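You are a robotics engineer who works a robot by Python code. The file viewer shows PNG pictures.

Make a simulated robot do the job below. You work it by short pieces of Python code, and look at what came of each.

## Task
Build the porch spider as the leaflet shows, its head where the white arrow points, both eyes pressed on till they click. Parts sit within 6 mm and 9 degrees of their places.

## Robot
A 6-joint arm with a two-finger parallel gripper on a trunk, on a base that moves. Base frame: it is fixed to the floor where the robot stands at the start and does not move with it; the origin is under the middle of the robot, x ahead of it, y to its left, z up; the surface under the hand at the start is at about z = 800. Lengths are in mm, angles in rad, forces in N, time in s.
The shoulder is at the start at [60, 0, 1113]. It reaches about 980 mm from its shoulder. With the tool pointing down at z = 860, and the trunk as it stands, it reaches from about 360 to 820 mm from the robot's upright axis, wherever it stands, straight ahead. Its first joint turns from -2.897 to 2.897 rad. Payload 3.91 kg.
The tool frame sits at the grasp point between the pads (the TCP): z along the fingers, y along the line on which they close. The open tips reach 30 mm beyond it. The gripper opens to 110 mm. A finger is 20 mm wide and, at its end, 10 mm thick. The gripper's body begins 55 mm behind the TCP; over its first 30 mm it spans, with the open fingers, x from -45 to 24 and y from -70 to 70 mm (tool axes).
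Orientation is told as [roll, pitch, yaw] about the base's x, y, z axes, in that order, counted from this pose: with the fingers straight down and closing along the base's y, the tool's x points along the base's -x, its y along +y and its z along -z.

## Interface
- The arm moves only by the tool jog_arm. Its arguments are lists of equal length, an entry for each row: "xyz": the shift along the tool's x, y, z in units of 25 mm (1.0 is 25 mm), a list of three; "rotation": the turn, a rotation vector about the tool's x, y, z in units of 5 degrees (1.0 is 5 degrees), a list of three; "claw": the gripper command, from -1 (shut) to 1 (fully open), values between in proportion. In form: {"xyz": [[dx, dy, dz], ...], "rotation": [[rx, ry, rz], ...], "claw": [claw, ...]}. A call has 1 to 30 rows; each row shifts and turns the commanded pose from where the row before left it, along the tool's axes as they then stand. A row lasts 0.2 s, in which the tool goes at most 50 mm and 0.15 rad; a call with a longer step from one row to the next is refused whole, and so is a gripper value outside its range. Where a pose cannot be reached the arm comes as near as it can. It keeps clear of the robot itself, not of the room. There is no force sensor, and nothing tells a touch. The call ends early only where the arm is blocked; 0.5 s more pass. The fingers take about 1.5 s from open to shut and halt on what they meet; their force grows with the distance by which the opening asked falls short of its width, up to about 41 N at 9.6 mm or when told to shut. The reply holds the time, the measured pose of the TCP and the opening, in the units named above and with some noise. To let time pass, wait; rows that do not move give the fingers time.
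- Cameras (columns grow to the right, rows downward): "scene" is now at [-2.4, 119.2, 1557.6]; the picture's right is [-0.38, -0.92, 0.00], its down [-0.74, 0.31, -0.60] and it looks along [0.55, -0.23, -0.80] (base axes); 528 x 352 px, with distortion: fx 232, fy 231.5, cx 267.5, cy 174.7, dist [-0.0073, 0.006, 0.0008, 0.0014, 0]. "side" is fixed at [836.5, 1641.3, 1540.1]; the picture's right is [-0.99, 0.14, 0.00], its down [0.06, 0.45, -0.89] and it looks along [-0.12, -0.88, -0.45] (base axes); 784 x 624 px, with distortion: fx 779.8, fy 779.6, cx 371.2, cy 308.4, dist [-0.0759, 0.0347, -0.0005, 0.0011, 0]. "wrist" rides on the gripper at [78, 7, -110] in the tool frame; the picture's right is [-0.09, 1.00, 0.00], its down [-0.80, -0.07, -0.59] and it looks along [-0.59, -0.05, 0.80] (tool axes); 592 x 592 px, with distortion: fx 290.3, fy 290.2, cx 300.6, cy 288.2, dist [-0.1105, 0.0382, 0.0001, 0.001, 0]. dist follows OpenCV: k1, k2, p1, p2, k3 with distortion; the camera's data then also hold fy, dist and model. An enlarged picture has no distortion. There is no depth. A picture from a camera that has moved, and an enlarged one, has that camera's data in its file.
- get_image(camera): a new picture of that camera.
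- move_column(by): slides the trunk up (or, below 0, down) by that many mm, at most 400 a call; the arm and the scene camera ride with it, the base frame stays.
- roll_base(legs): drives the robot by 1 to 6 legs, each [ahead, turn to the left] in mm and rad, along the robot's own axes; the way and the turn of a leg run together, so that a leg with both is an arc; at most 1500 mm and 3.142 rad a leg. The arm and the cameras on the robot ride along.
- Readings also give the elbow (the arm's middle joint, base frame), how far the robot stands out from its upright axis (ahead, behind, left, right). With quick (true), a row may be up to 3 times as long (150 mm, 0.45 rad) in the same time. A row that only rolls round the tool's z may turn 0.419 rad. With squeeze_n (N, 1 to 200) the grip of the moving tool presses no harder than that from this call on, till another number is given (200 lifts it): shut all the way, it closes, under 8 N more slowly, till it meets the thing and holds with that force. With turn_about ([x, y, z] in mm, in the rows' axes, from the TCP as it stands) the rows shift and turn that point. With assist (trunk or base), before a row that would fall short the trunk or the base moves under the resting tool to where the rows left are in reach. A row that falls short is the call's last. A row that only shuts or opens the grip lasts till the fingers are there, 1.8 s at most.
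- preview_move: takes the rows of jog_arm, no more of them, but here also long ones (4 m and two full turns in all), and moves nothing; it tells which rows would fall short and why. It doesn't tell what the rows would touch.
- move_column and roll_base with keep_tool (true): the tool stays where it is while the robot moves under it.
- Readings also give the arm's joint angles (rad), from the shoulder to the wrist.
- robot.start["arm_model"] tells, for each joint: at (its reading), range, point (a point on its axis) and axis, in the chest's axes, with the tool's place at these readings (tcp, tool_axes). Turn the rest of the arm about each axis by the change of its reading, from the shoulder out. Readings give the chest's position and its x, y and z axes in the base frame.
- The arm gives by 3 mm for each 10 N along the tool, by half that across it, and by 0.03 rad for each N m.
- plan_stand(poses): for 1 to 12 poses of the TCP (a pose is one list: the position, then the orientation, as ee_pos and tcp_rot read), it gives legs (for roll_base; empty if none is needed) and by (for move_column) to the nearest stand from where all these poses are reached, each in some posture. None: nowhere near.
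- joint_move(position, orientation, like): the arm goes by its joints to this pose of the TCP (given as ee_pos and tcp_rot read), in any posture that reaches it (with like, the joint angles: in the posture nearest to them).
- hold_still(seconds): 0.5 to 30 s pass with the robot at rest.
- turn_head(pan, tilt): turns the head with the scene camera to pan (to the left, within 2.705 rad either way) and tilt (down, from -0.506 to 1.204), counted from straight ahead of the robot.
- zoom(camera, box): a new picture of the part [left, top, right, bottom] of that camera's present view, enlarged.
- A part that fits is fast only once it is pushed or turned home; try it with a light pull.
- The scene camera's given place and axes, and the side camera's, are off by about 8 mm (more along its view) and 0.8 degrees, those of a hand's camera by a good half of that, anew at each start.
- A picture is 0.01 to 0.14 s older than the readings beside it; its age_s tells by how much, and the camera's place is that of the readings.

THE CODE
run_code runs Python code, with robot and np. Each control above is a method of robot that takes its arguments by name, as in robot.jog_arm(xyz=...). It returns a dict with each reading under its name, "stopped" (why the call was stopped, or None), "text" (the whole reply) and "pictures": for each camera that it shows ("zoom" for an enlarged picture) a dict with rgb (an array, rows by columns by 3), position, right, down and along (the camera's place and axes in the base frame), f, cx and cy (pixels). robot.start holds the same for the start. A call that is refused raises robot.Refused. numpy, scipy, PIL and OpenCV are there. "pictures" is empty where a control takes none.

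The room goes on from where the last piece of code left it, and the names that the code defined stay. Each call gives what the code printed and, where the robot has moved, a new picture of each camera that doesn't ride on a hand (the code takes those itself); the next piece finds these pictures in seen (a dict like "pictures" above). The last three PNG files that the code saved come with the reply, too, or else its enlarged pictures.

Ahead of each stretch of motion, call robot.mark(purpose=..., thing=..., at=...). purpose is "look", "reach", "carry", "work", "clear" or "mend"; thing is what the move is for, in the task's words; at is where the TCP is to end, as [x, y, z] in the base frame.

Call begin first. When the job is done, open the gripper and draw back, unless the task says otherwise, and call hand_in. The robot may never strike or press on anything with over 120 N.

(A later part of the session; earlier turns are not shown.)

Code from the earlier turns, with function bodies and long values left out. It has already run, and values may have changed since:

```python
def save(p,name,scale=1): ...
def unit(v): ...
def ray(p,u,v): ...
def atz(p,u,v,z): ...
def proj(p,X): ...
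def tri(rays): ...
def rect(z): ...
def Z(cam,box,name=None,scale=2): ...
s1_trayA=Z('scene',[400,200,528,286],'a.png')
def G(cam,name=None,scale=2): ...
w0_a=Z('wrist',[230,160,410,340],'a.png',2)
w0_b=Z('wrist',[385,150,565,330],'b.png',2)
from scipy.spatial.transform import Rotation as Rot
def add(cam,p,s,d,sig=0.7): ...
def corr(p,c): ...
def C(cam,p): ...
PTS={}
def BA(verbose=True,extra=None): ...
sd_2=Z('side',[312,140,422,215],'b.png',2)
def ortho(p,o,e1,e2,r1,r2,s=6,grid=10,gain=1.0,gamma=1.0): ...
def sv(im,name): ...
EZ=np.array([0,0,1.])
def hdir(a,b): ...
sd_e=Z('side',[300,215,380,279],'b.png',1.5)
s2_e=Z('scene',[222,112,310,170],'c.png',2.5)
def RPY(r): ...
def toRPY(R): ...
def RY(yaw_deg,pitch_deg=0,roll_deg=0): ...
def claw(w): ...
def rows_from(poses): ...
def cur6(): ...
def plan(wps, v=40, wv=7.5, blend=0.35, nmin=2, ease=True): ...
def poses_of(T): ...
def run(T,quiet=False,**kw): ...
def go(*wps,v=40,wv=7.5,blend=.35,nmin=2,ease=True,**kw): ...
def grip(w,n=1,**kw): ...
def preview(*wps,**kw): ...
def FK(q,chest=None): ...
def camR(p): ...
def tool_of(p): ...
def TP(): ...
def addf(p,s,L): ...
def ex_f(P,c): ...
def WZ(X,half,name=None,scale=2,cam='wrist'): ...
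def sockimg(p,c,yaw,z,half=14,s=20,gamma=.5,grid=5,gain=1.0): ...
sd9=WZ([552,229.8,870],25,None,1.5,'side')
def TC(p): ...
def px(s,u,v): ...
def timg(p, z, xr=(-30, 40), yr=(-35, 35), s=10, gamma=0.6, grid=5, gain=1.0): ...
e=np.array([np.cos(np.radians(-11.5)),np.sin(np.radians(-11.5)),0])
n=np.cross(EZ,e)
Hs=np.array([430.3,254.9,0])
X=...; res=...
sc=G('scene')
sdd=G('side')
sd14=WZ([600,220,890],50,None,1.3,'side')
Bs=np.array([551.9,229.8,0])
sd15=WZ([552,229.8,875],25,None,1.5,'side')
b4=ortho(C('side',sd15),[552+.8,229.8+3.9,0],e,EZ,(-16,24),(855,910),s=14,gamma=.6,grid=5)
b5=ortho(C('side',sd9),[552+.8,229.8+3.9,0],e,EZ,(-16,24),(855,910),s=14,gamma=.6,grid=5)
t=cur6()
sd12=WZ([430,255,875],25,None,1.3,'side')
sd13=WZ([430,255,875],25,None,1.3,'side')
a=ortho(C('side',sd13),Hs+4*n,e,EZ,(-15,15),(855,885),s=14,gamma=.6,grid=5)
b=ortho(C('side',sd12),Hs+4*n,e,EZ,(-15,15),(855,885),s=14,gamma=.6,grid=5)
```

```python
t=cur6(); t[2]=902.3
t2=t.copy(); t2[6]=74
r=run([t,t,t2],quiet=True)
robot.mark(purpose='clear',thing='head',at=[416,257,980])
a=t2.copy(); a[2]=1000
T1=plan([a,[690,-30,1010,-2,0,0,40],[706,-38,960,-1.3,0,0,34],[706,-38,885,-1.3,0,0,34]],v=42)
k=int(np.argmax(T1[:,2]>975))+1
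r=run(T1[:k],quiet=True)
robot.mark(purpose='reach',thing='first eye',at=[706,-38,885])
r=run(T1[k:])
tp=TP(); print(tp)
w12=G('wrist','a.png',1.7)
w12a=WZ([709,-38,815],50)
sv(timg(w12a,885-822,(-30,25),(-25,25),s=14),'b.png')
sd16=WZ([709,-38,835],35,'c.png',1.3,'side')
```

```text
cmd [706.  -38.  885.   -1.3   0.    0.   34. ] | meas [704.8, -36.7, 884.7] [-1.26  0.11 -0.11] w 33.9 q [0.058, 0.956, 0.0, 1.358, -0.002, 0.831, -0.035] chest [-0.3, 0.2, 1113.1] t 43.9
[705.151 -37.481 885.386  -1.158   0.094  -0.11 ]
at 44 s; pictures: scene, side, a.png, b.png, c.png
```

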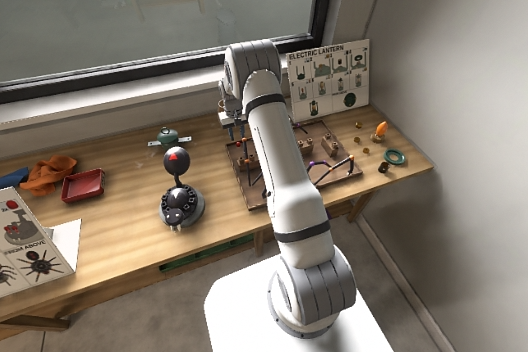

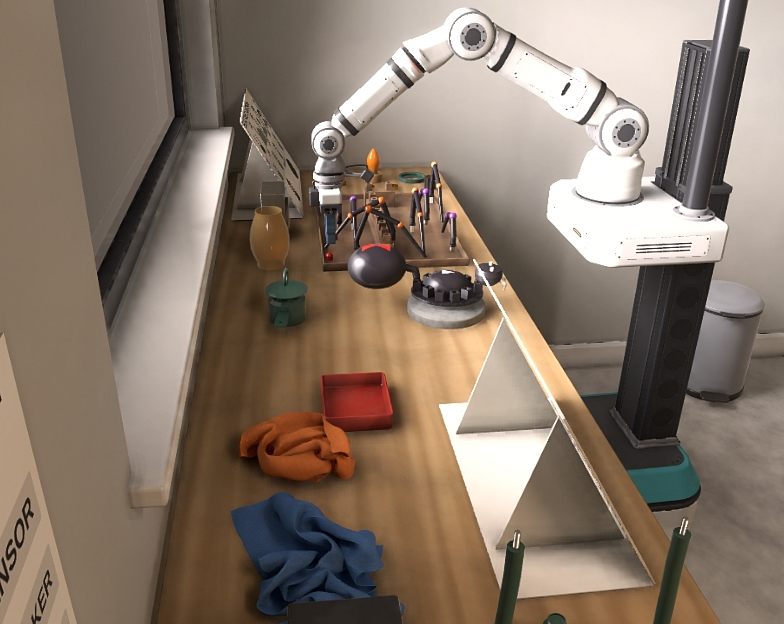

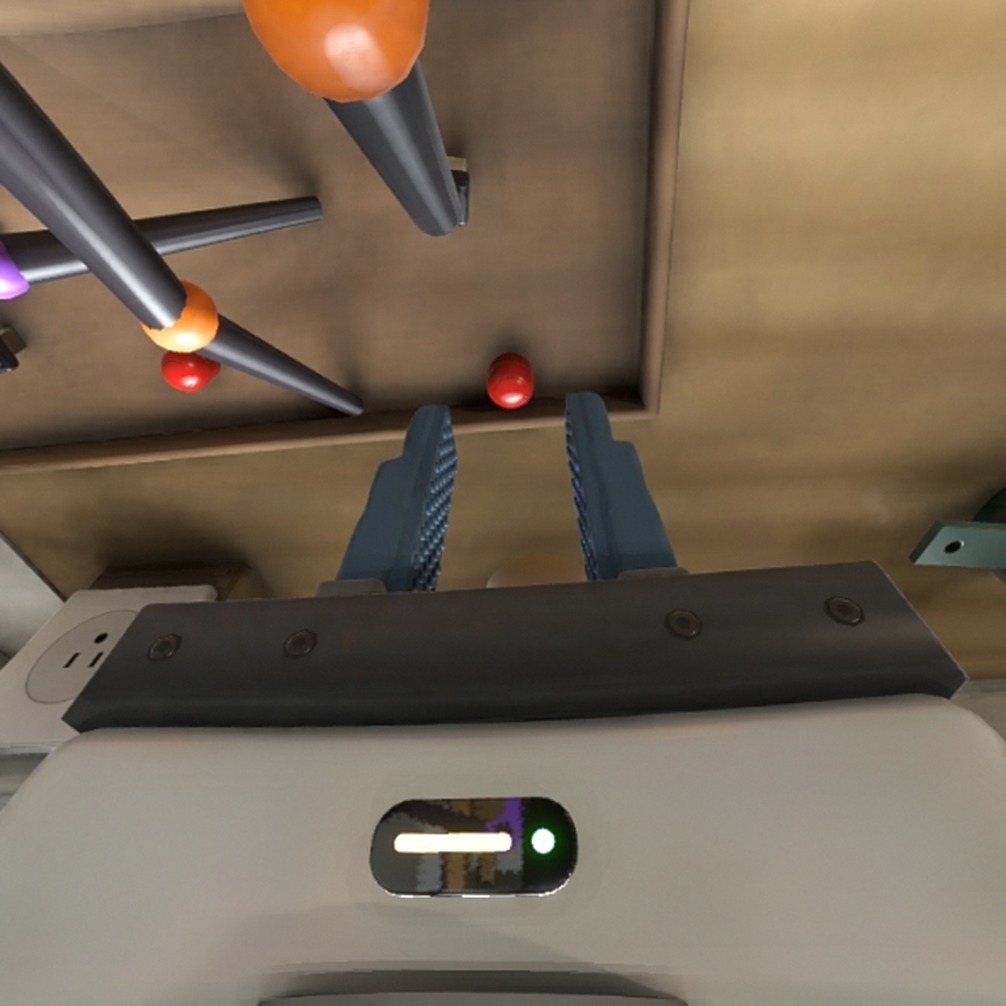

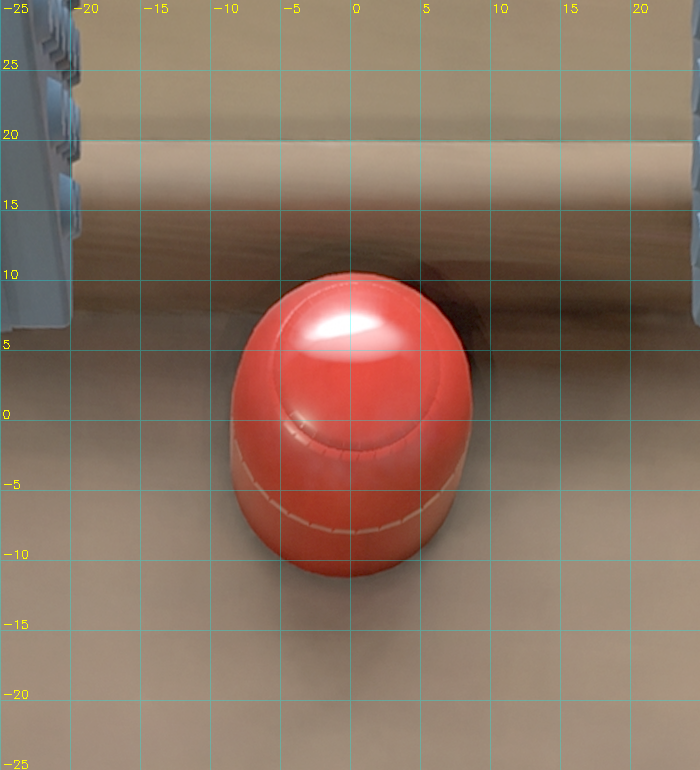

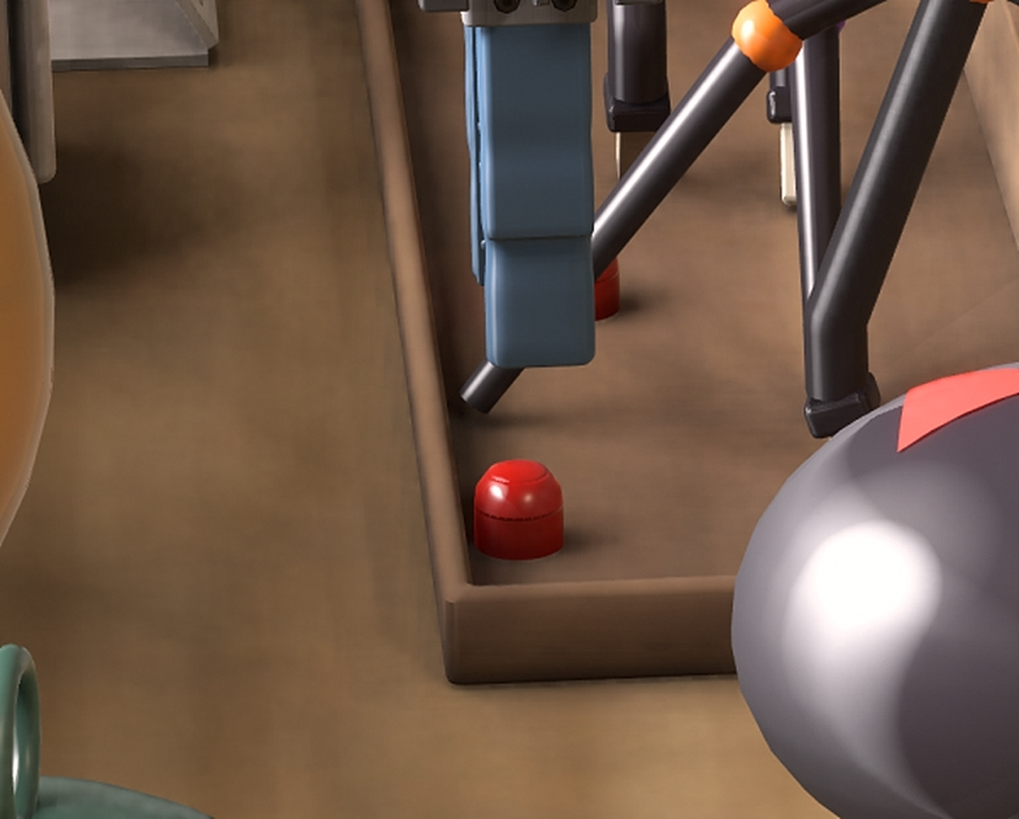

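```python
robot.mark(purpose='reach',thing='first eye',at=[706,-38,838])
r=go([706.8,-38.3,838.3,-1.3,0,0,28],v=14)
w13=WZ([709,-38,815],50)
sd17=WZ([709,-38,835],35,None,1.3,'side')
a=timg(w13,838-822,(-30,25),(-25,25),s=14)
b=ortho(C('side',sd17),[709,-38+24,0],[-1,0,0],EZ,(-25,25),(795,850),s=14,gamma=.6,grid=5)
sv(np.hstack([a,b]),'a.png')
```

```text
cmd [706.8 -38.3 838.3  -1.3   0.    0.   28. ] | meas [706.1, -38.6, 838.8] [-1.26  0.23 -0.11] w 28.7 q [0.058, 1.037, 0.0, 1.337, -0.002, 0.771, -0.035] chest [-0.4, 0.2, 1113.1] t 45.3
at 45 s; pictures: scene, side, a.png
```

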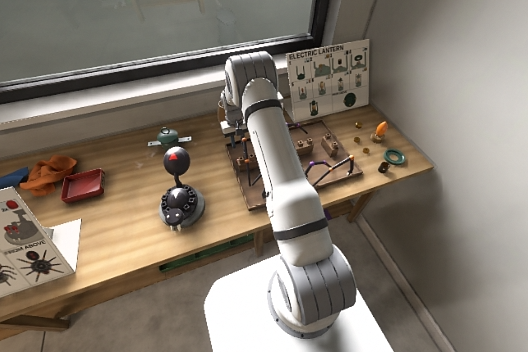

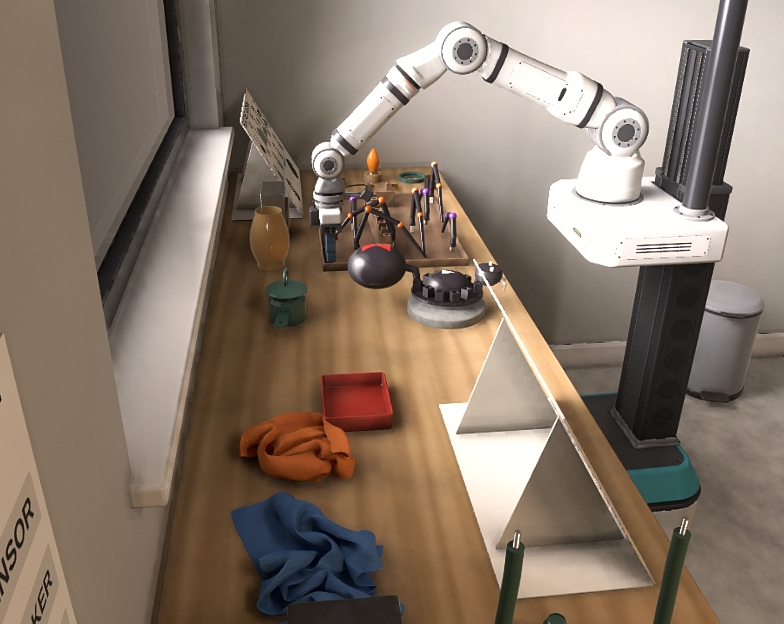

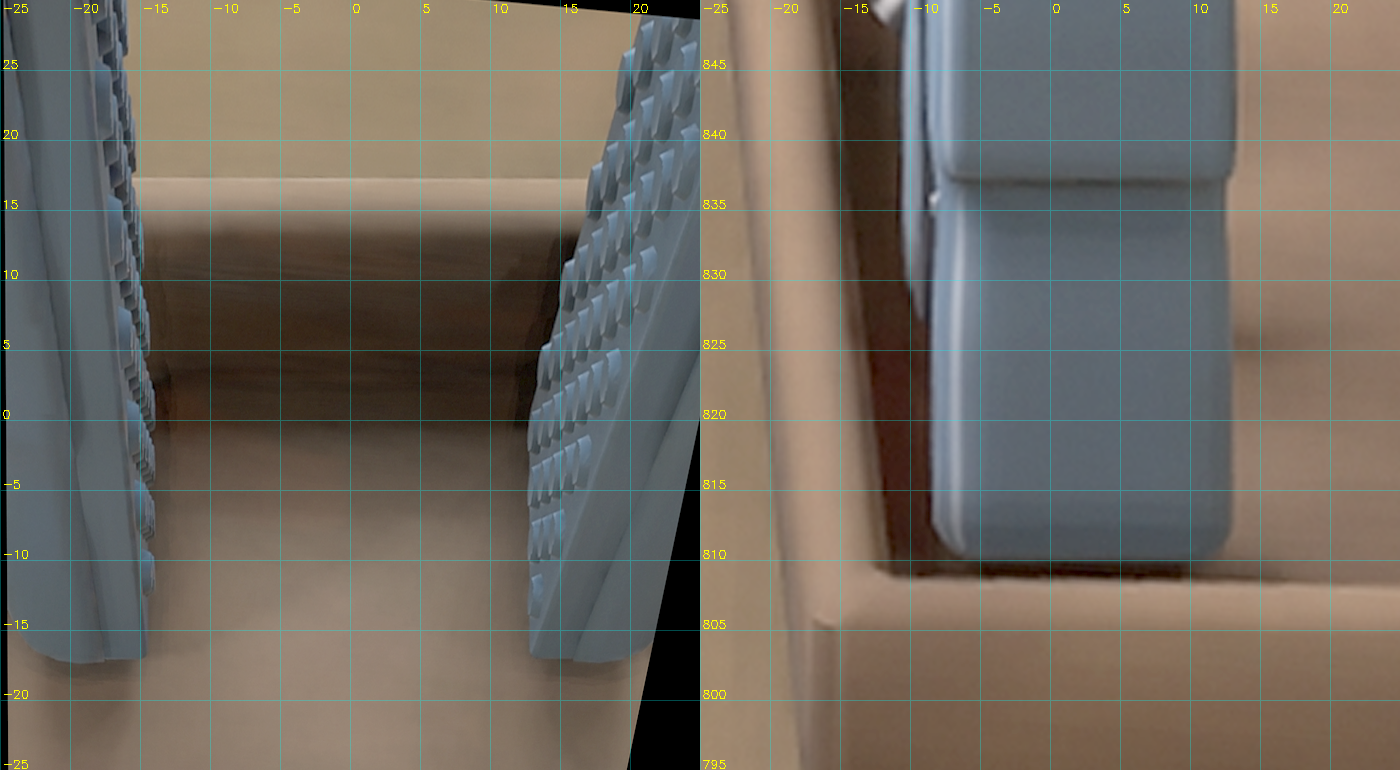

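```python
w14=G('wrist','a.png',1.7)
save(w13,'b.png',1.5)
sd18=WZ([690,-38,835],50,'c.png',1.5,'side')
```

```text
at 45 s; pictures: a.png, b.png, c.png
```

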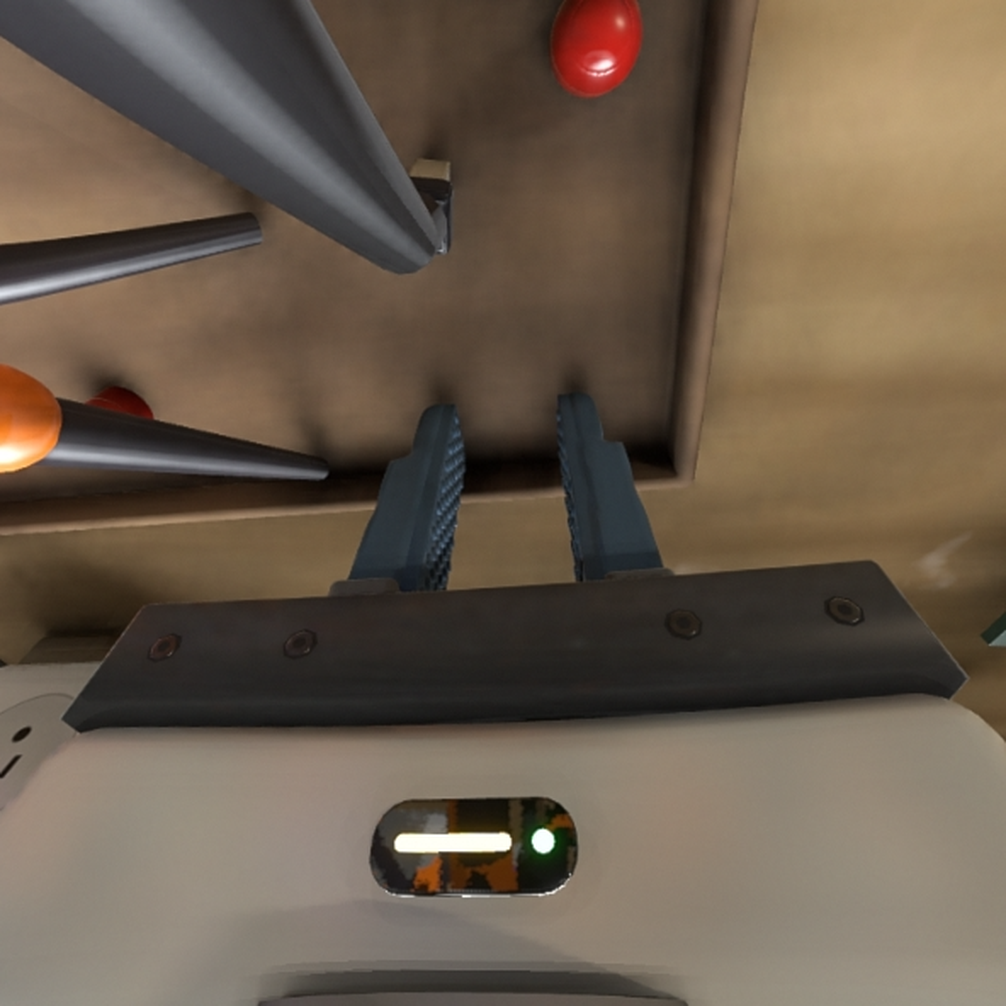

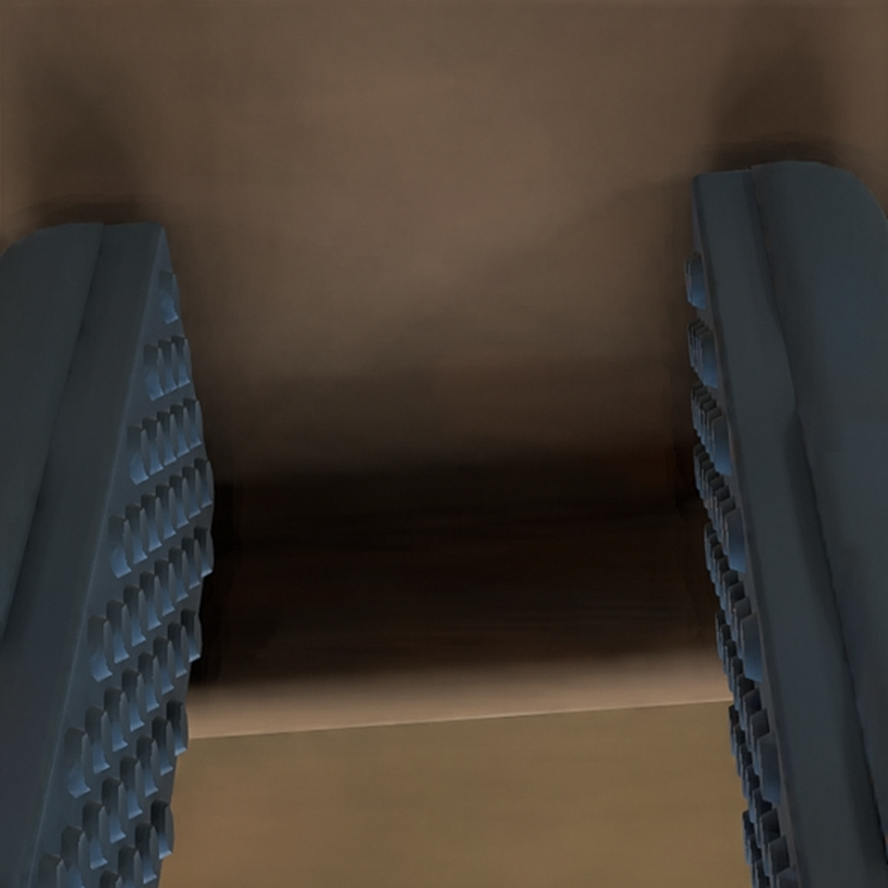

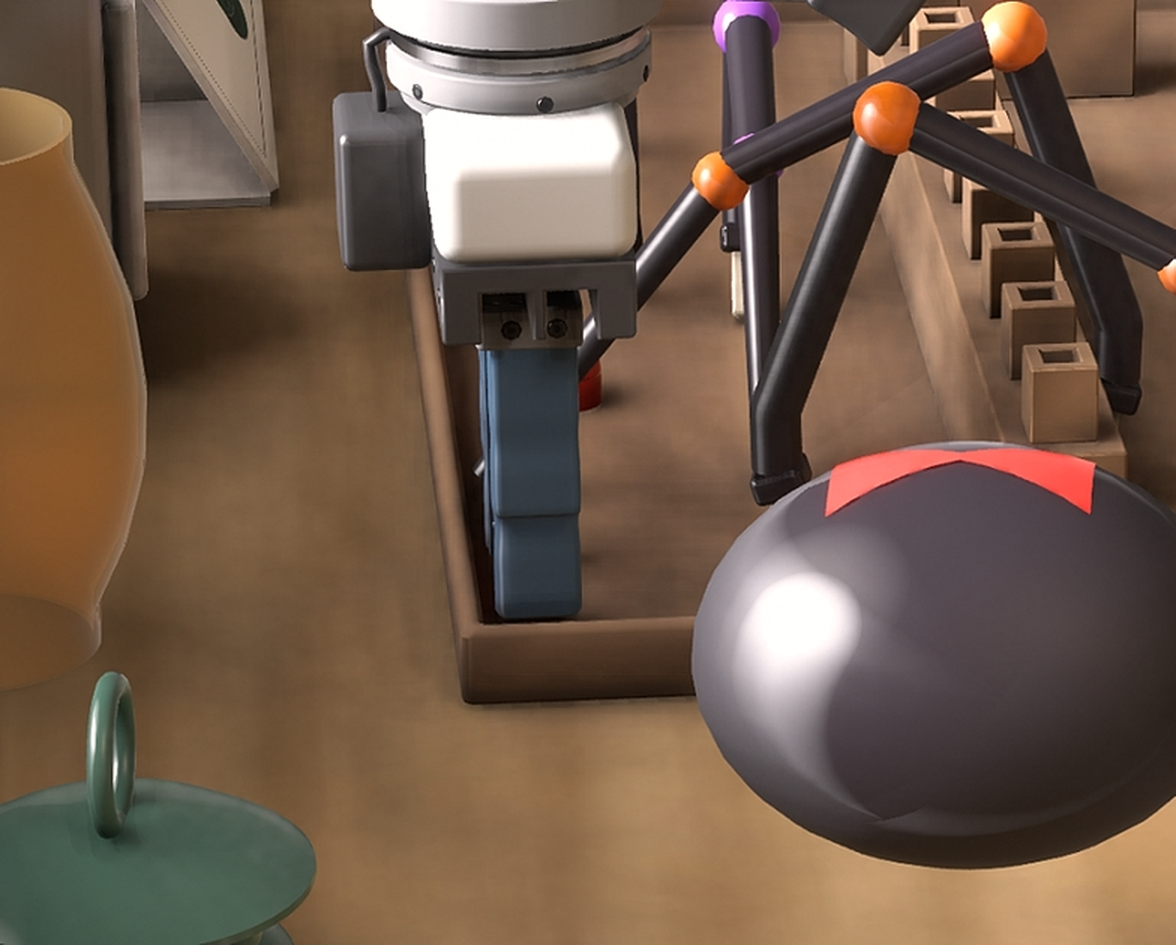

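```python
w15=Z('wrist',[250,0,450,200],'a.png',1.5)
p=C('wrist',w15)
sv(ortho(p,[0,0,805],[0,-1,0],[1,0,0],(-30,60),(580,670),s=10,gamma=.6,grid=10),'b.png')
sc=WZ([610,-20,830],30,'c.png',2,'scene')
print(TP())
```

```text
[705.255 -38.135 839.036  -1.141   0.199  -0.047]
at 45 s; pictures: a.png, b.png, c.png
```

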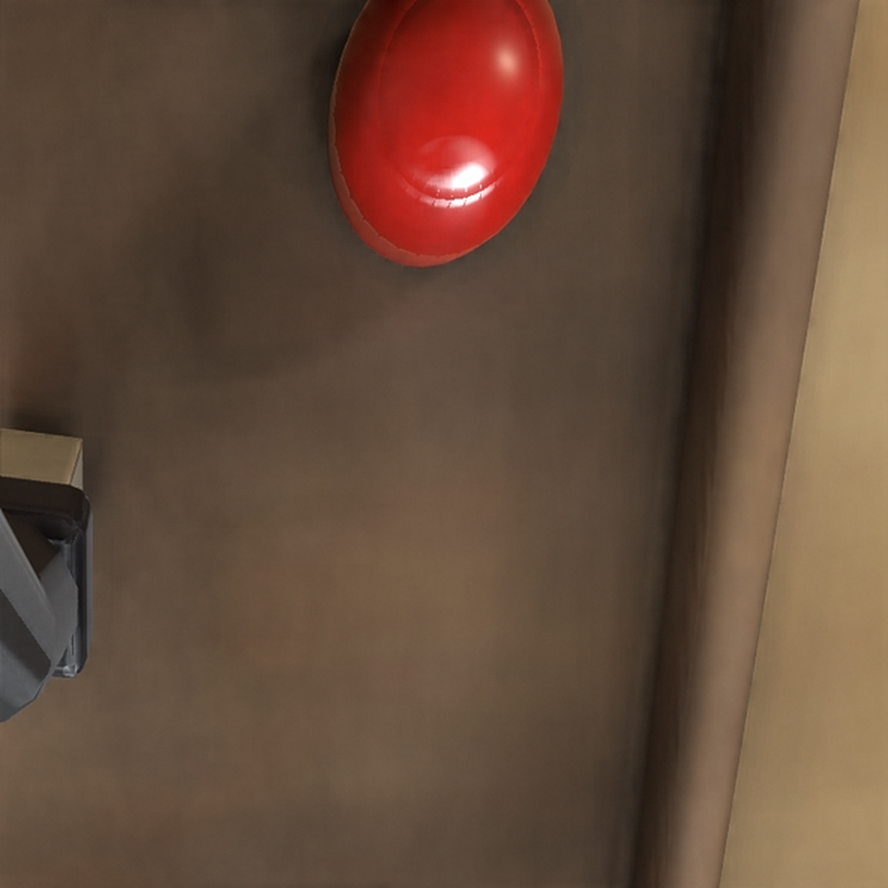

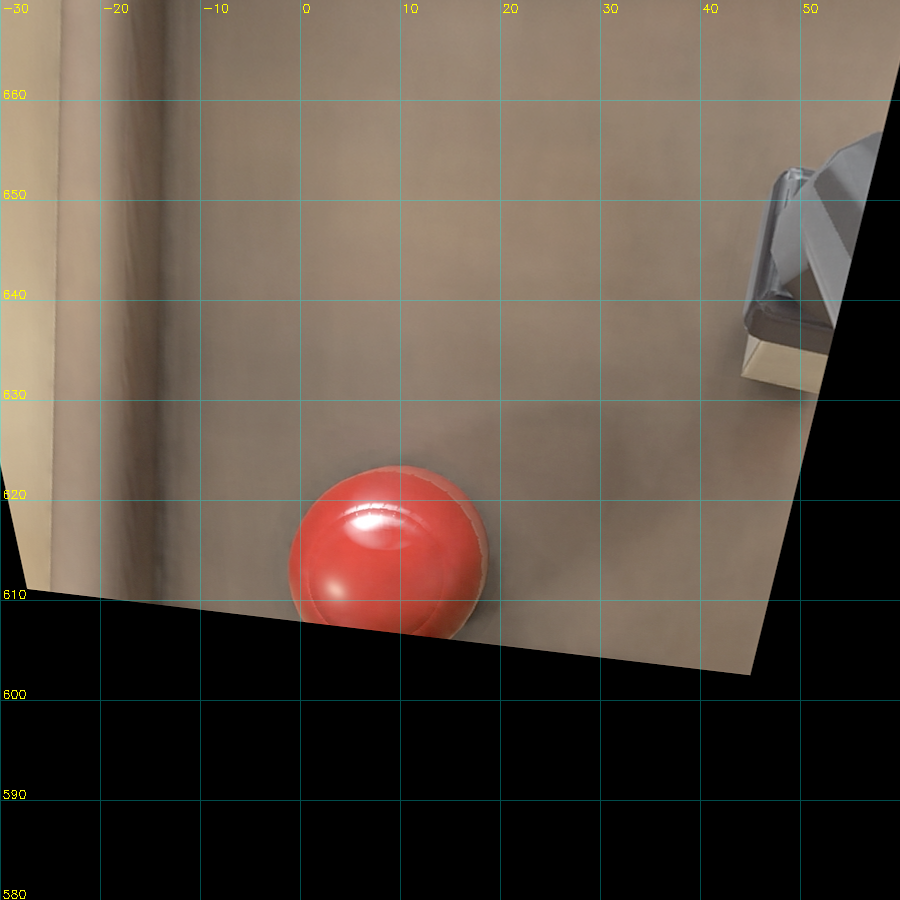

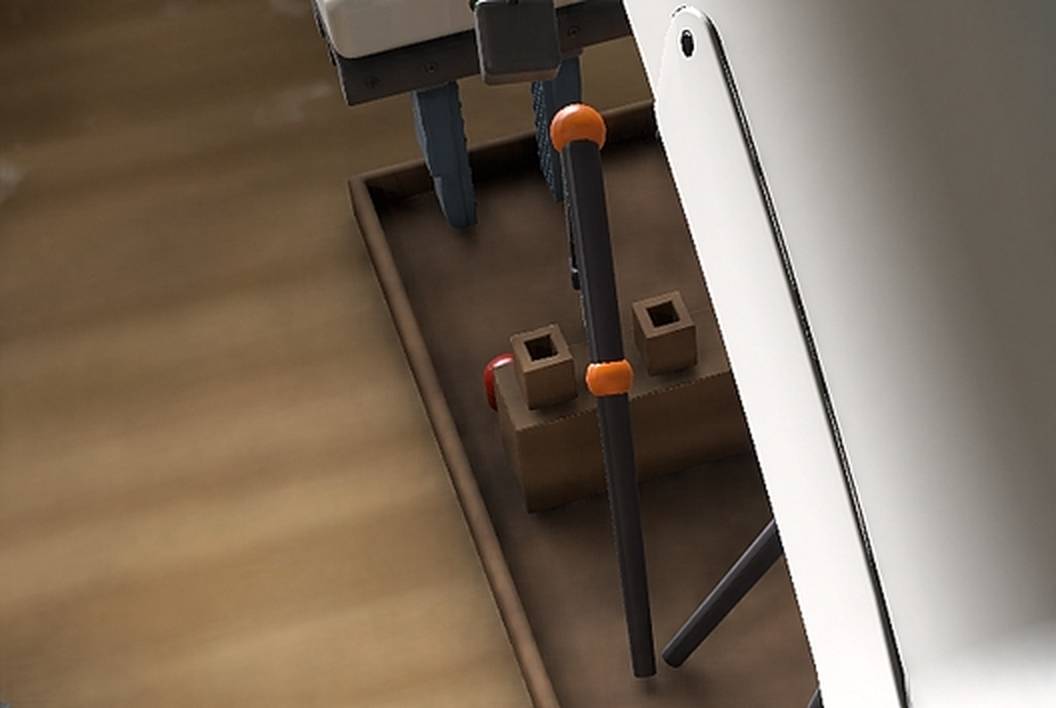

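```python
wf=Z('wrist',[150,190,450,490])
a=ortho(TC(wf),[10.5,0,0],[0,1,0],[0,0,-1],(-50,50),(-35,70),s=8,gamma=.5,grid=10)
b=ortho(TC(w14),[23.5,0,0],[0,1,0],[0,0,-1],(-80,80),(40,110),s=5,gamma=.5,grid=10)
sv(a,'a.png'); sv(b,'b.png')
p=C('scene',sc)
print('rack corner top',atz(p,*px(2,514,430),852),'bottom',atz(p,*px(2,529,512),805), 'far top',atz(p,*px(2,494,368),852),'k1',atz(p,*px(2,541,347),872.9))
print('O1k now',proj(p,PTS['O1k'])*2+.5,'O1a',proj(p,PTS['O1a'])*2+.5,'O1f',proj(p,PTS['O1f'])*2+.5)
```

```text
rack corner top [564.032   2.085 852.   ] bottom [565.201   0.859 805.   ] far top [591.951   0.171 852.   ] k1 [577.319 -13.453 872.9  ]
O1k now [[577.787 129.6  ]] O1a [[609.442 377.163]] O1f [[645.322 672.006]]
at 45 s; pictures: a.png, b.png
```

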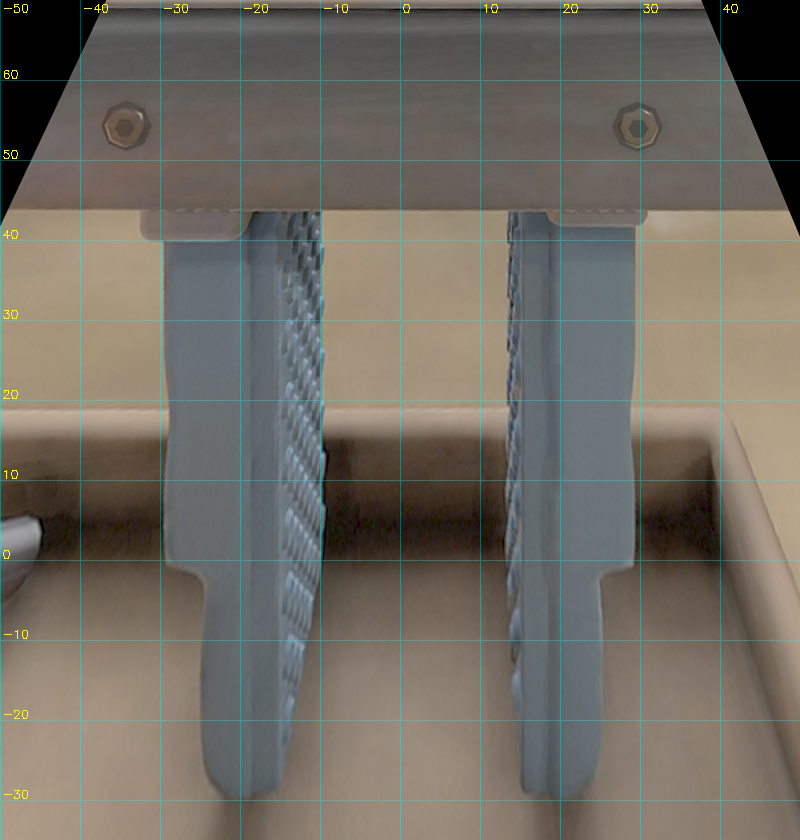

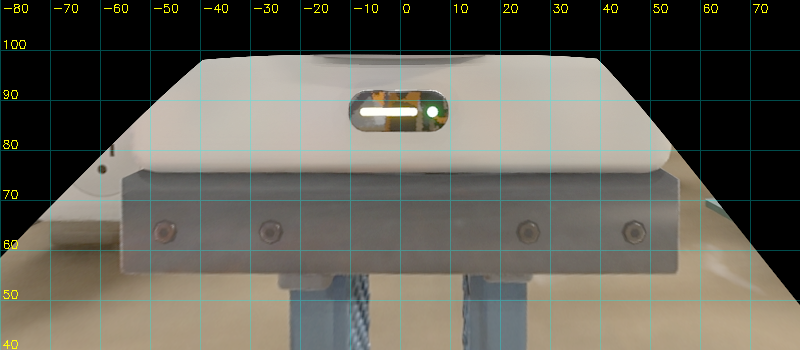

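```python
def hand_boxes(w):
    h=w/2
    B={'tip+':([-11,h,0],[11,h+10.5,30]),'tip-':([-11,-h-10.5,0],[11,-h,30]),
       'fin+':([-11.5,h,-55],[11.5,h+15.5,0]),'fin-':([-11.5,-h-15.5,-55],[11.5,-h,0]),
       'cl+':([-14,h+2,-55],[14,h+17,-44]),'cl-':([-14,-h-17,-55],[14,-h-2,-44]),
       'body':([-24,-57,-102],[24,57,-55]),'box':([-46,-35,-102],[-24,35,-55]),
       'cam':([66,-12,-147],[104,26,-106]),'brk':([30,-6,-135],[70,16,-120]),'wrist':([-42,-42,-250],[42,42,-100])}
    return {k:(np.array(a,float),np.array(b,float)) for k,(a,b) in B.items()}
def seg(a,b,r,step=2.):
    a=np.array(a,float);b=np.array(b,float);n_=int(np.linalg.norm(b-a)/step)+2
    return np.c_[np.linspace(a,b,n_),np.full(n_,r)]
def boxpts(lo,hi,step=3.,yaw=0,c=(0,0)):
    g=[np.linspace(l,h,max(2,int((h-l)/step)+2)) for l,h in zip(lo,hi)]
    X=np.array(np.meshgrid(*g,indexing='ij')).reshape(3,-1).T
    m=np.any(np.isclose(X,lo)|np.isclose(X,hi),1); X=X[m]
    X=X@Rot.from_euler('z',yaw,degrees=True).as_matrix().T+[c[0],c[1],0]
    return np.c_[X,np.zeros(len(X))]
# leg outlines as they stand on the tray: (along, z) from the knee
LEGT={'O':dict(peg=(-20.2,-116.7),col=(-25.5,-99.4),bend=(-26.8,-78.5),ank=(74.5,-36),foot=(135.6,-114)),
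      'P':dict(peg=(-6.5,-87.5),col=(-12.8,-70.5),bend=(-17.5,-48),ank=(55.8,-18),foot=(111,-84))}
def legpts(kind,K,d):
    m=LEGT[kind]; f=lambda k:np.array(K)+m[k][0]*d+m[k][1]*EZ
    return np.vstack([seg(f('peg'),f('col'),5.5),seg(f('col'),f('col')+6*EZ,9),seg(f('col'),f('bend'),6),seg(f('bend'),K,6),seg(K,K,8.3),seg(K,f('ank'),5.7),seg(f('ank'),f('ank'),7.2),seg(f('ank'),f('foot'),4.5)])
OB={}
for L in ['O1','O2','O3','O4','P1','P2','P3','P4']:
    tgt=PTS.get(L+'a',PTS.get(L+'f')); OB[L]=legpts(L[0],PTS[L+'k'],hdir(PTS[L+'k'],tgt))
kc=PTS['k1'][:2]
OB['rack']=np.vstack([boxpts([-14.2,-309,805],[14.2,14.5,852],3,-1.3,kc)]+[boxpts([-8.4,-8.4-42*i,852],[8.4,8.4-42*i,873],3,-1.3,kc) for i in range(8)])
OB['holder']=np.vstack([boxpts([-68,-14,805],[12,14,852],3,-1.3,(569.3,-393.5)),boxpts([-8.4,-8.4,852],[8.4,8.4,873],3,-1.3,(569.3,-393.5)),boxpts([-64.4,-8.4,852],[-47.6,8.4,873],3,-1.3,(569.3,-393.5))])
OB['wallL']=boxpts([-345,-5,800],[0,0,819.5],2.5,-1.3,(727.4,17)); OB['wallF']=boxpts([-5,-450,800],[0,0,819.5],2.5,-1.3,(727.4,17))
OB['glass']=np.vstack([seg([844,-34,840],[844,-34,895],47)]);OB['glass']=np.vstack([OB['glass'],seg([844,-34,905],[844,-34,905],42)])
OB['outlet']=boxpts([785,-290,800],[875,-185,928],5)
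def clear(pose,obs=None,skip=(),top=4,floor=805):
    p=np.array(pose[:3],float); R=RY(*pose[3:6]); out=[]
    hb=hand_boxes(pose[6])
    for k,P in (obs or OB).items():
        if k in skip: continue
        Q=(P[:,:3]-p)@R; best=(1e9,'')
        for nme,(lo,hi) in hb.items():
            d=(np.linalg.norm(np.maximum(np.maximum(lo-Q,Q-hi),0),axis=1)-P[:,3]).min()
            if d<best[0]: best=(d,nme)
        out.append((round(float(best[0]),1),k,best[1]))
    zmin=min((p+R@np.array([x,y,z]))[2] for lo,hi in hb.values() for x in (lo[0],hi[0]) for y in (lo[1],hi[1]) for z in (lo[2],hi[2]))
    out.append((round(float(zmin-floor),1),'floor',''))
    return sorted(out)[:top]
def eyepose(E,yaw,tilt,off,w,low=2.0):
    # lean 'tilt' towards the tool's -x; the pad's low corner is 'off' mm beyond the eye's axis, 'low' mm over the floor
    R=RY(yaw,tilt); d=np.array([np.cos(np.radians(yaw)),np.sin(np.radians(yaw)),0])
    corner=np.array([E[0],E[1],805+low])+off*d
    return [*(corner-R@np.array([-10,0,30.])),yaw,tilt,0,w]
print(RY(0,30)@[0,0,-1])
E1=(614.3,-9.6)
for yaw in (0,10,20,30):
    for tilt in (25,30,35,40):
        print(yaw,tilt,clear(eyepose(E1,yaw,tilt,4,24),top=5))
E2=(685.8,-163.3)
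for yaw in (-5,0,5):
    for tilt in (0,6,10):
        print('E2',yaw,tilt,clear(eyepose(E2,yaw,tilt,12,28),top=4))
```

```text
[0.5   0.    0.866]
0 25 [(-6.0, 'O1', 'body'), (1.4, 'wallL', 'tip+'), (1.6, 'floor', ''), (7.5, 'rack', 'tip+'), (26.6, 'O2', 'body')]
0 30 [(-0.4, 'O1', 'body'), (1.4, 'wallL', 'tip+'), (1.5, 'floor', ''), (8.4, 'rack', 'tip+'), (26.6, 'O2', 'body')]
0 35 [(1.4, 'floor', ''), (1.4, 'wallL', 'tip+'), (3.2, 'O1', 'fin-'), (9.3, 'rack', 'tip+'), (26.6, 'O2', 'body')]
0 40 [(1.3, 'wallL', 'tip+'), (1.4, 'floor', ''), (2.9, 'O1', 'fin-'), (10.4, 'rack', 'tip+'), (26.7, 'O2', 'body')]
10 25 [(-1.7, 'O1', 'body'), (0.1, 'wallL', 'tip+'), (1.6, 'floor', ''), (5.3, 'rack', 'tip+'), (30.2, 'O2', 'body')]
10 30 [(0.1, 'wallL', 'tip+'), (1.5, 'floor', ''), (5.7, 'O1', 'body'), (6.1, 'rack', 'tip+'), (31.8, 'O2', 'body')]
10 35 [(0.0, 'wallL', 'tip+'), (1.4, 'floor', ''), (6.9, 'O1', 'fin-'), (7.0, 'rack', 'tip+'), (32.5, 'O2', 'body')]
10 40 [(0.0, 'wallL', 'tip+'), (1.4, 'floor', ''), (6.9, 'O1', 'fin-'), (8.2, 'rack', 'tip+'), (33.2, 'glass', 'wrist')]
20 25 [(0.0, 'wallL', 'tip+'), (1.6, 'floor', ''), (2.5, 'rack', 'tip+'), (4.6, 'O1', 'body'), (34.7, 'O2', 'body')]
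20 30 [(0.0, 'wallL', 'tip+'), (1.5, 'floor', ''), (3.3, 'rack', 'tip+'), (10.2, 'O1', 'fin-'), (36.7, 'O2', 'body')]
20 35 [(0.0, 'wallL', 'tip+'), (1.4, 'floor', ''), (4.2, 'rack', 'tip+'), (10.4, 'O1', 'fin-'), (39.5, 'O2', 'body')]
20 40 [(0.0, 'wallL', 'tip+'), (1.4, 'floor', ''), (5.4, 'rack', 'tip+'), (10.6, 'O1', 'fin-'), (32.8, 'wallF', 'box')]
30 25 [(0.0, 'rack', 'tip+'), (0.1, 'wallL', 'tip+'), (1.6, 'floor', ''), (11.0, 'O1', 'body'), (39.7, 'O2', 'body')]
30 30 [(0.0, 'wallL', 'tip+'), (0.6, 'rack', 'tip+'), (1.5, 'floor', ''), (12.8, 'O1', 'fin-'), (43.9, 'O2', 'body')]
30 35 [(0.0, 'wallL', 'tip+'), (1.1, 'rack', 'tip+'), (1.4, 'floor', ''), (13.3, 'O1', 'fin-'), (41.1, 'wallF', 'box')]
30 40 [(0.0, 'wallL', 'tip+'), (1.4, 'floor', ''), (2.1, 'rack', 'tip+'), (13.9, 'O1', 'fin-'), (33.4, 'wallF', 'box')]
E2 -5 0 [(2.0, 'floor', ''), (11.2, 'O2', 'body'), (14.4, 'P4', 'body'), (18.0, 'wallF', 'tip+')]
E2 -5 6 [(1.9, 'floor', ''), (14.4, 'P4', 'body'), (16.6, 'wallF', 'tip+'), (20.5, 'O2', 'body')]
E2 -5 10 [(1.8, 'floor', ''), (15.4, 'P4', 'body'), (15.5, 'wallF', 'tip+'), (26.3, 'O2', 'body')]
E2 0 0 [(2.0, 'floor', ''), (7.0, 'O2', 'body'), (13.0, 'P4', 'body'), (19.0, 'wallF', 'tip-')]
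E2 0 6 [(1.9, 'floor', ''), (14.1, 'P4', 'body'), (16.0, 'O2', 'body'), (17.6, 'wallF', 'tip-')]
E2 0 10 [(1.8, 'floor', ''), (16.5, 'wallF', 'tip-'), (16.8, 'P4', 'body'), (22.2, 'O2', 'body')]
E2 5 0 [(2.0, 'floor', ''), (4.2, 'O2', 'body'), (11.5, 'P4', 'body'), (16.9, 'wallF', 'tip-')]
E2 5 6 [(1.9, 'floor', ''), (11.9, 'O2', 'body'), (15.4, 'P4', 'body'), (15.5, 'wallF', 'tip-')]
E2 5 10 [(1.8, 'floor', ''), (14.5, 'wallF', 'tip-'), (17.8, 'O2', 'body'), (19.5, 'P4', 'body')]
at 45 s; pictures: none, as the robot has not moved
```

```python
def pathclear(T,skip=(),obs=None,start=None):
    P=np.vstack([cur6() if start is None else start,T]); out={}
    for a,b in zip(P[:-1],P[1:]):
        for s_ in (0.33,.66,1):
            for d,k,h in clear(a+(b-a)*s_,obs=obs,skip=skip,top=5):
                if k not in out or d<out[k][0]: out[k]=(d,h)
    return sorted([(v[0],k,v[1]) for k,v in out.items()])[:6]
def back(pose,d):
    q=np.array(pose,float); q[:3]-=d*RY(*q[3:6])[:,2]; return q
g1=np.array(eyepose((614.3,-10.2),8,34,4.5,23.5,low=2.2)); print(g1,clear(g1))
pre=back(g1,32); pre2=back(g1,75)
T=plan([[708,-32,880,0,8,0,27],pre2,pre],v=25,wv=6)
print(pathclear(T)); print(pathclear(plan([pre,g1])[-6:],start=pre))
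print(robot.preview_move(**rows_from(poses_of(np.vstack([T,g1]))))['text'])
```

```text
[627.159  -8.393 837.663   8.     34.      0.     23.5  ] [(0.6, 'wallL', 'tip+'), (1.6, 'floor', ''), (5.9, 'O1', 'fin-'), (7.7, 'rack', 'tip+')]
[(3.5, 'wallF', 'tip-'), (6.5, 'floor', ''), (8.1, 'O1', 'fin-'), (13.7, 'wallL', 'tip+'), (25.3, 'O2', 'body'), (25.6, 'rack', 'tip+')]
[(0.2, 'O1', 'tip-'), (0.6, 'wallL', 'tip+'), (1.6, 'floor', ''), (7.7, 'rack', 'tip+'), (24.9, 'wallF', 'tip-'), (25.1, 'O2', 'body')]
every row is in reach
at 45 s; pictures: scene, side
```

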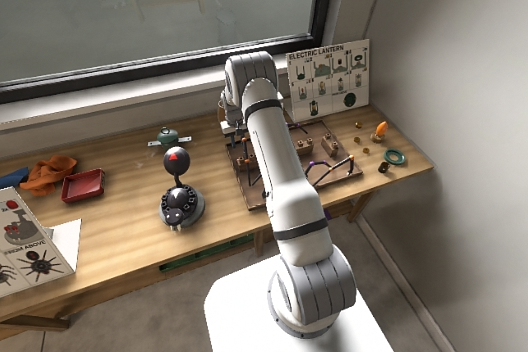

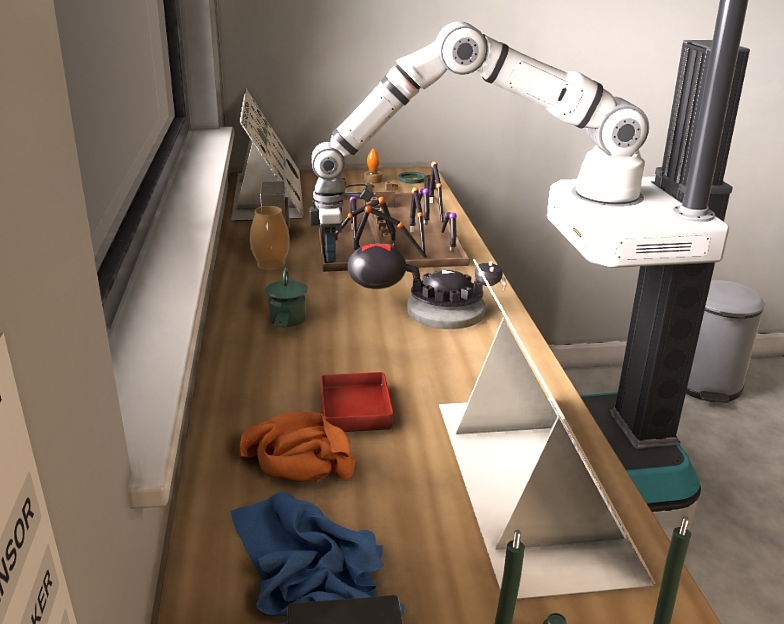

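```python
g1=np.array(eyepose((614.3,-10.2),8,34,3.2,23.5,low=2.0))
pre=back(g1,30); pre2=back(g1,75)
print(pathclear(np.linspace(pre,g1,6),start=pre))
T=plan([[706,-34,880,0,6,0,27],pre2,pre],v=25,wv=6); print(pathclear(T))
robot.mark(purpose='mend',thing='first eye',at=pre[:3].round(1).tolist())
r=run(T); print(TP())
w16=WZ([614,-10,815],70)
p=C('wrist',w16)
sv(np.hstack([ortho(p,[0,0,z],[0,-1,0],[1,0,0],(-30,40),(585,655),s=10,gamma=.6,grid=5) for z in (813.5,819.5)]),'a.png')
w16f=G('wrist','b.png',1.5)
```

```text
[(0.9, 'wallL', 'tip+'), (1.4, 'floor', ''), (5.9, 'O1', 'fin-'), (6.5, 'rack', 'tip+'), (30.6, 'O2', 'body')]
[(3.6, 'wallF', 'tip-'), (6.7, 'floor', ''), (7.1, 'O1', 'fin-'), (11.9, 'wallL', 'tip+'), (23.2, 'rack', 'tip+'), (25.1, 'O2', 'body')]
cmd [642.48  -6.24 862.33   8.    34.     0.    23.5 ] | meas [641.4, -3.9, 861.3] [ 7.91 33.8  -0.17] w 23.3 q [-0.017, 1.168, 0.0, 1.082, -0.07, 1.477, -0.094] chest [-0.4, 0.2, 1113.1] t 47.7
[641.086  -5.106 860.422   8.079  33.609  -0.08 ]
at 48 s; pictures: scene, side, a.png, b.png
```

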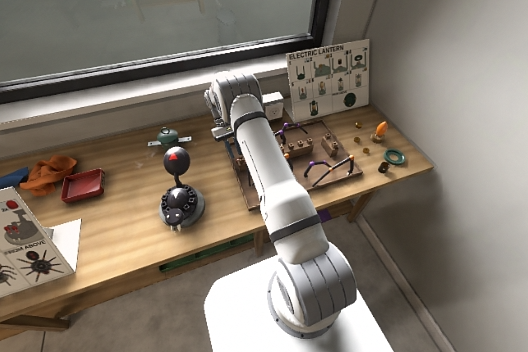

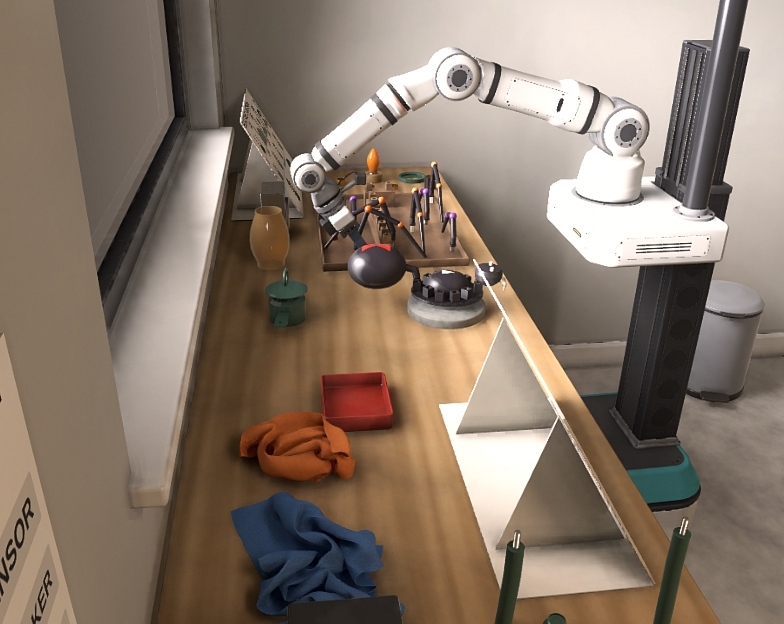

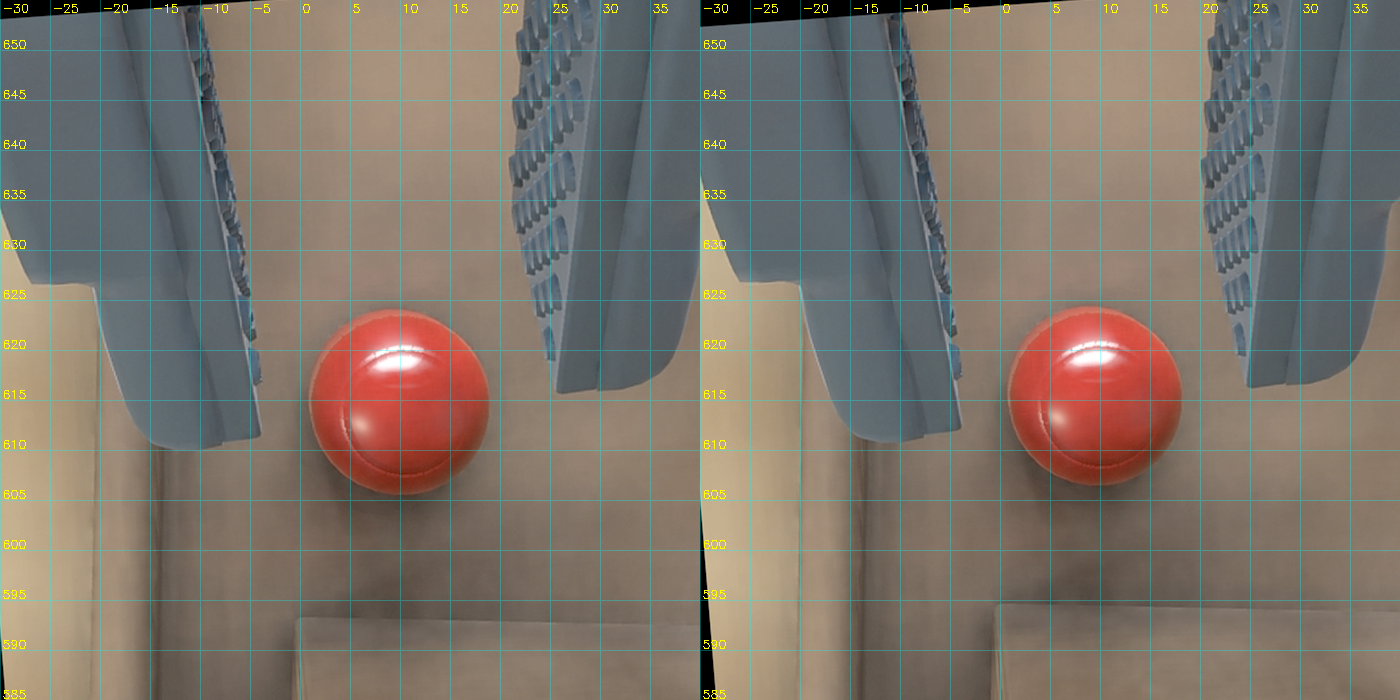

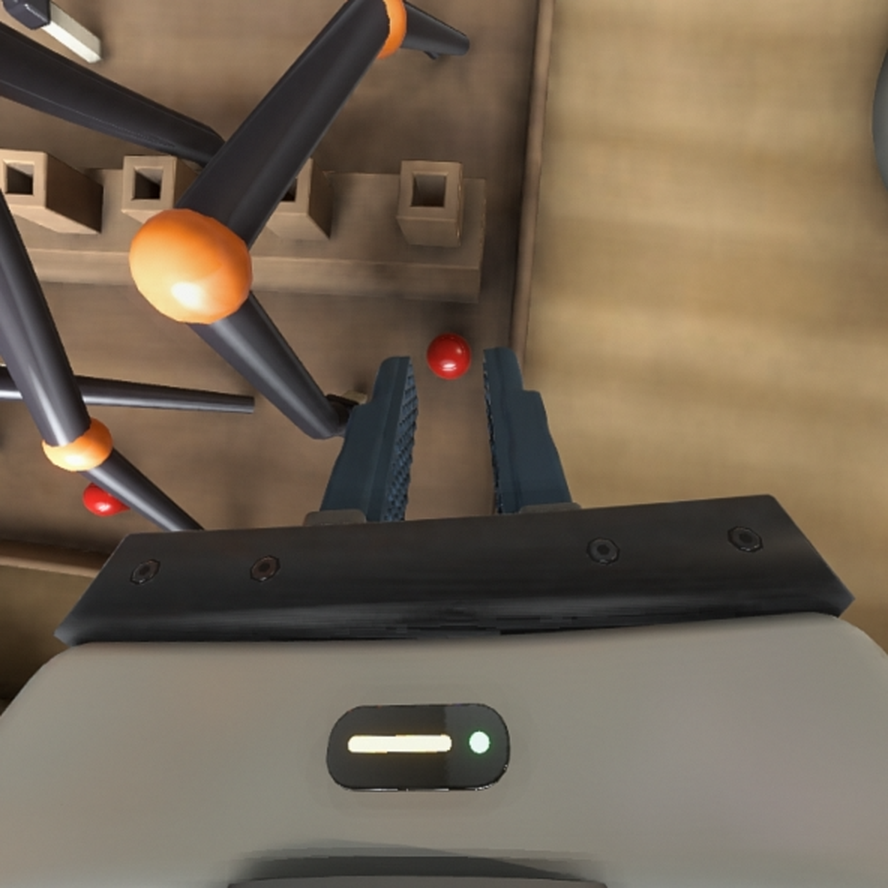

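```python
g1=np.array(eyepose((615,-10.5),8,34,3.2,23.5,low=2.0)); g1[:3]+=[1.2,-1.2,1.3]
robot.mark(purpose='reach',thing='first eye',at=g1[:3].round(1).tolist())
r=go(back(g1,20),g1,v=9); print(TP())
w17=WZ([614,-10,815],60)
p=C('wrist',w17)
sv(ortho(p,[0,0,813.5],[0,-1,0],[1,0,0],(-25,40),(590,645),s=14,gamma=.55,grid=5),'a.png')
```

```text
cmd [627.77 -10.07 838.76   8.    34.     0.    23.5 ] | meas [628.8, -10.8, 838.5] [ 8.14 34.21  0.11] w 23.3 q [-0.007, 1.18, 0.0, 1.134, -0.073, 1.419, -0.099] chest [-0.3, 0.2, 1113.1] t 48.9
[628.583  -9.208 837.756   8.29   34.037   0.303]
at 49 s; pictures: scene, side, a.png
```

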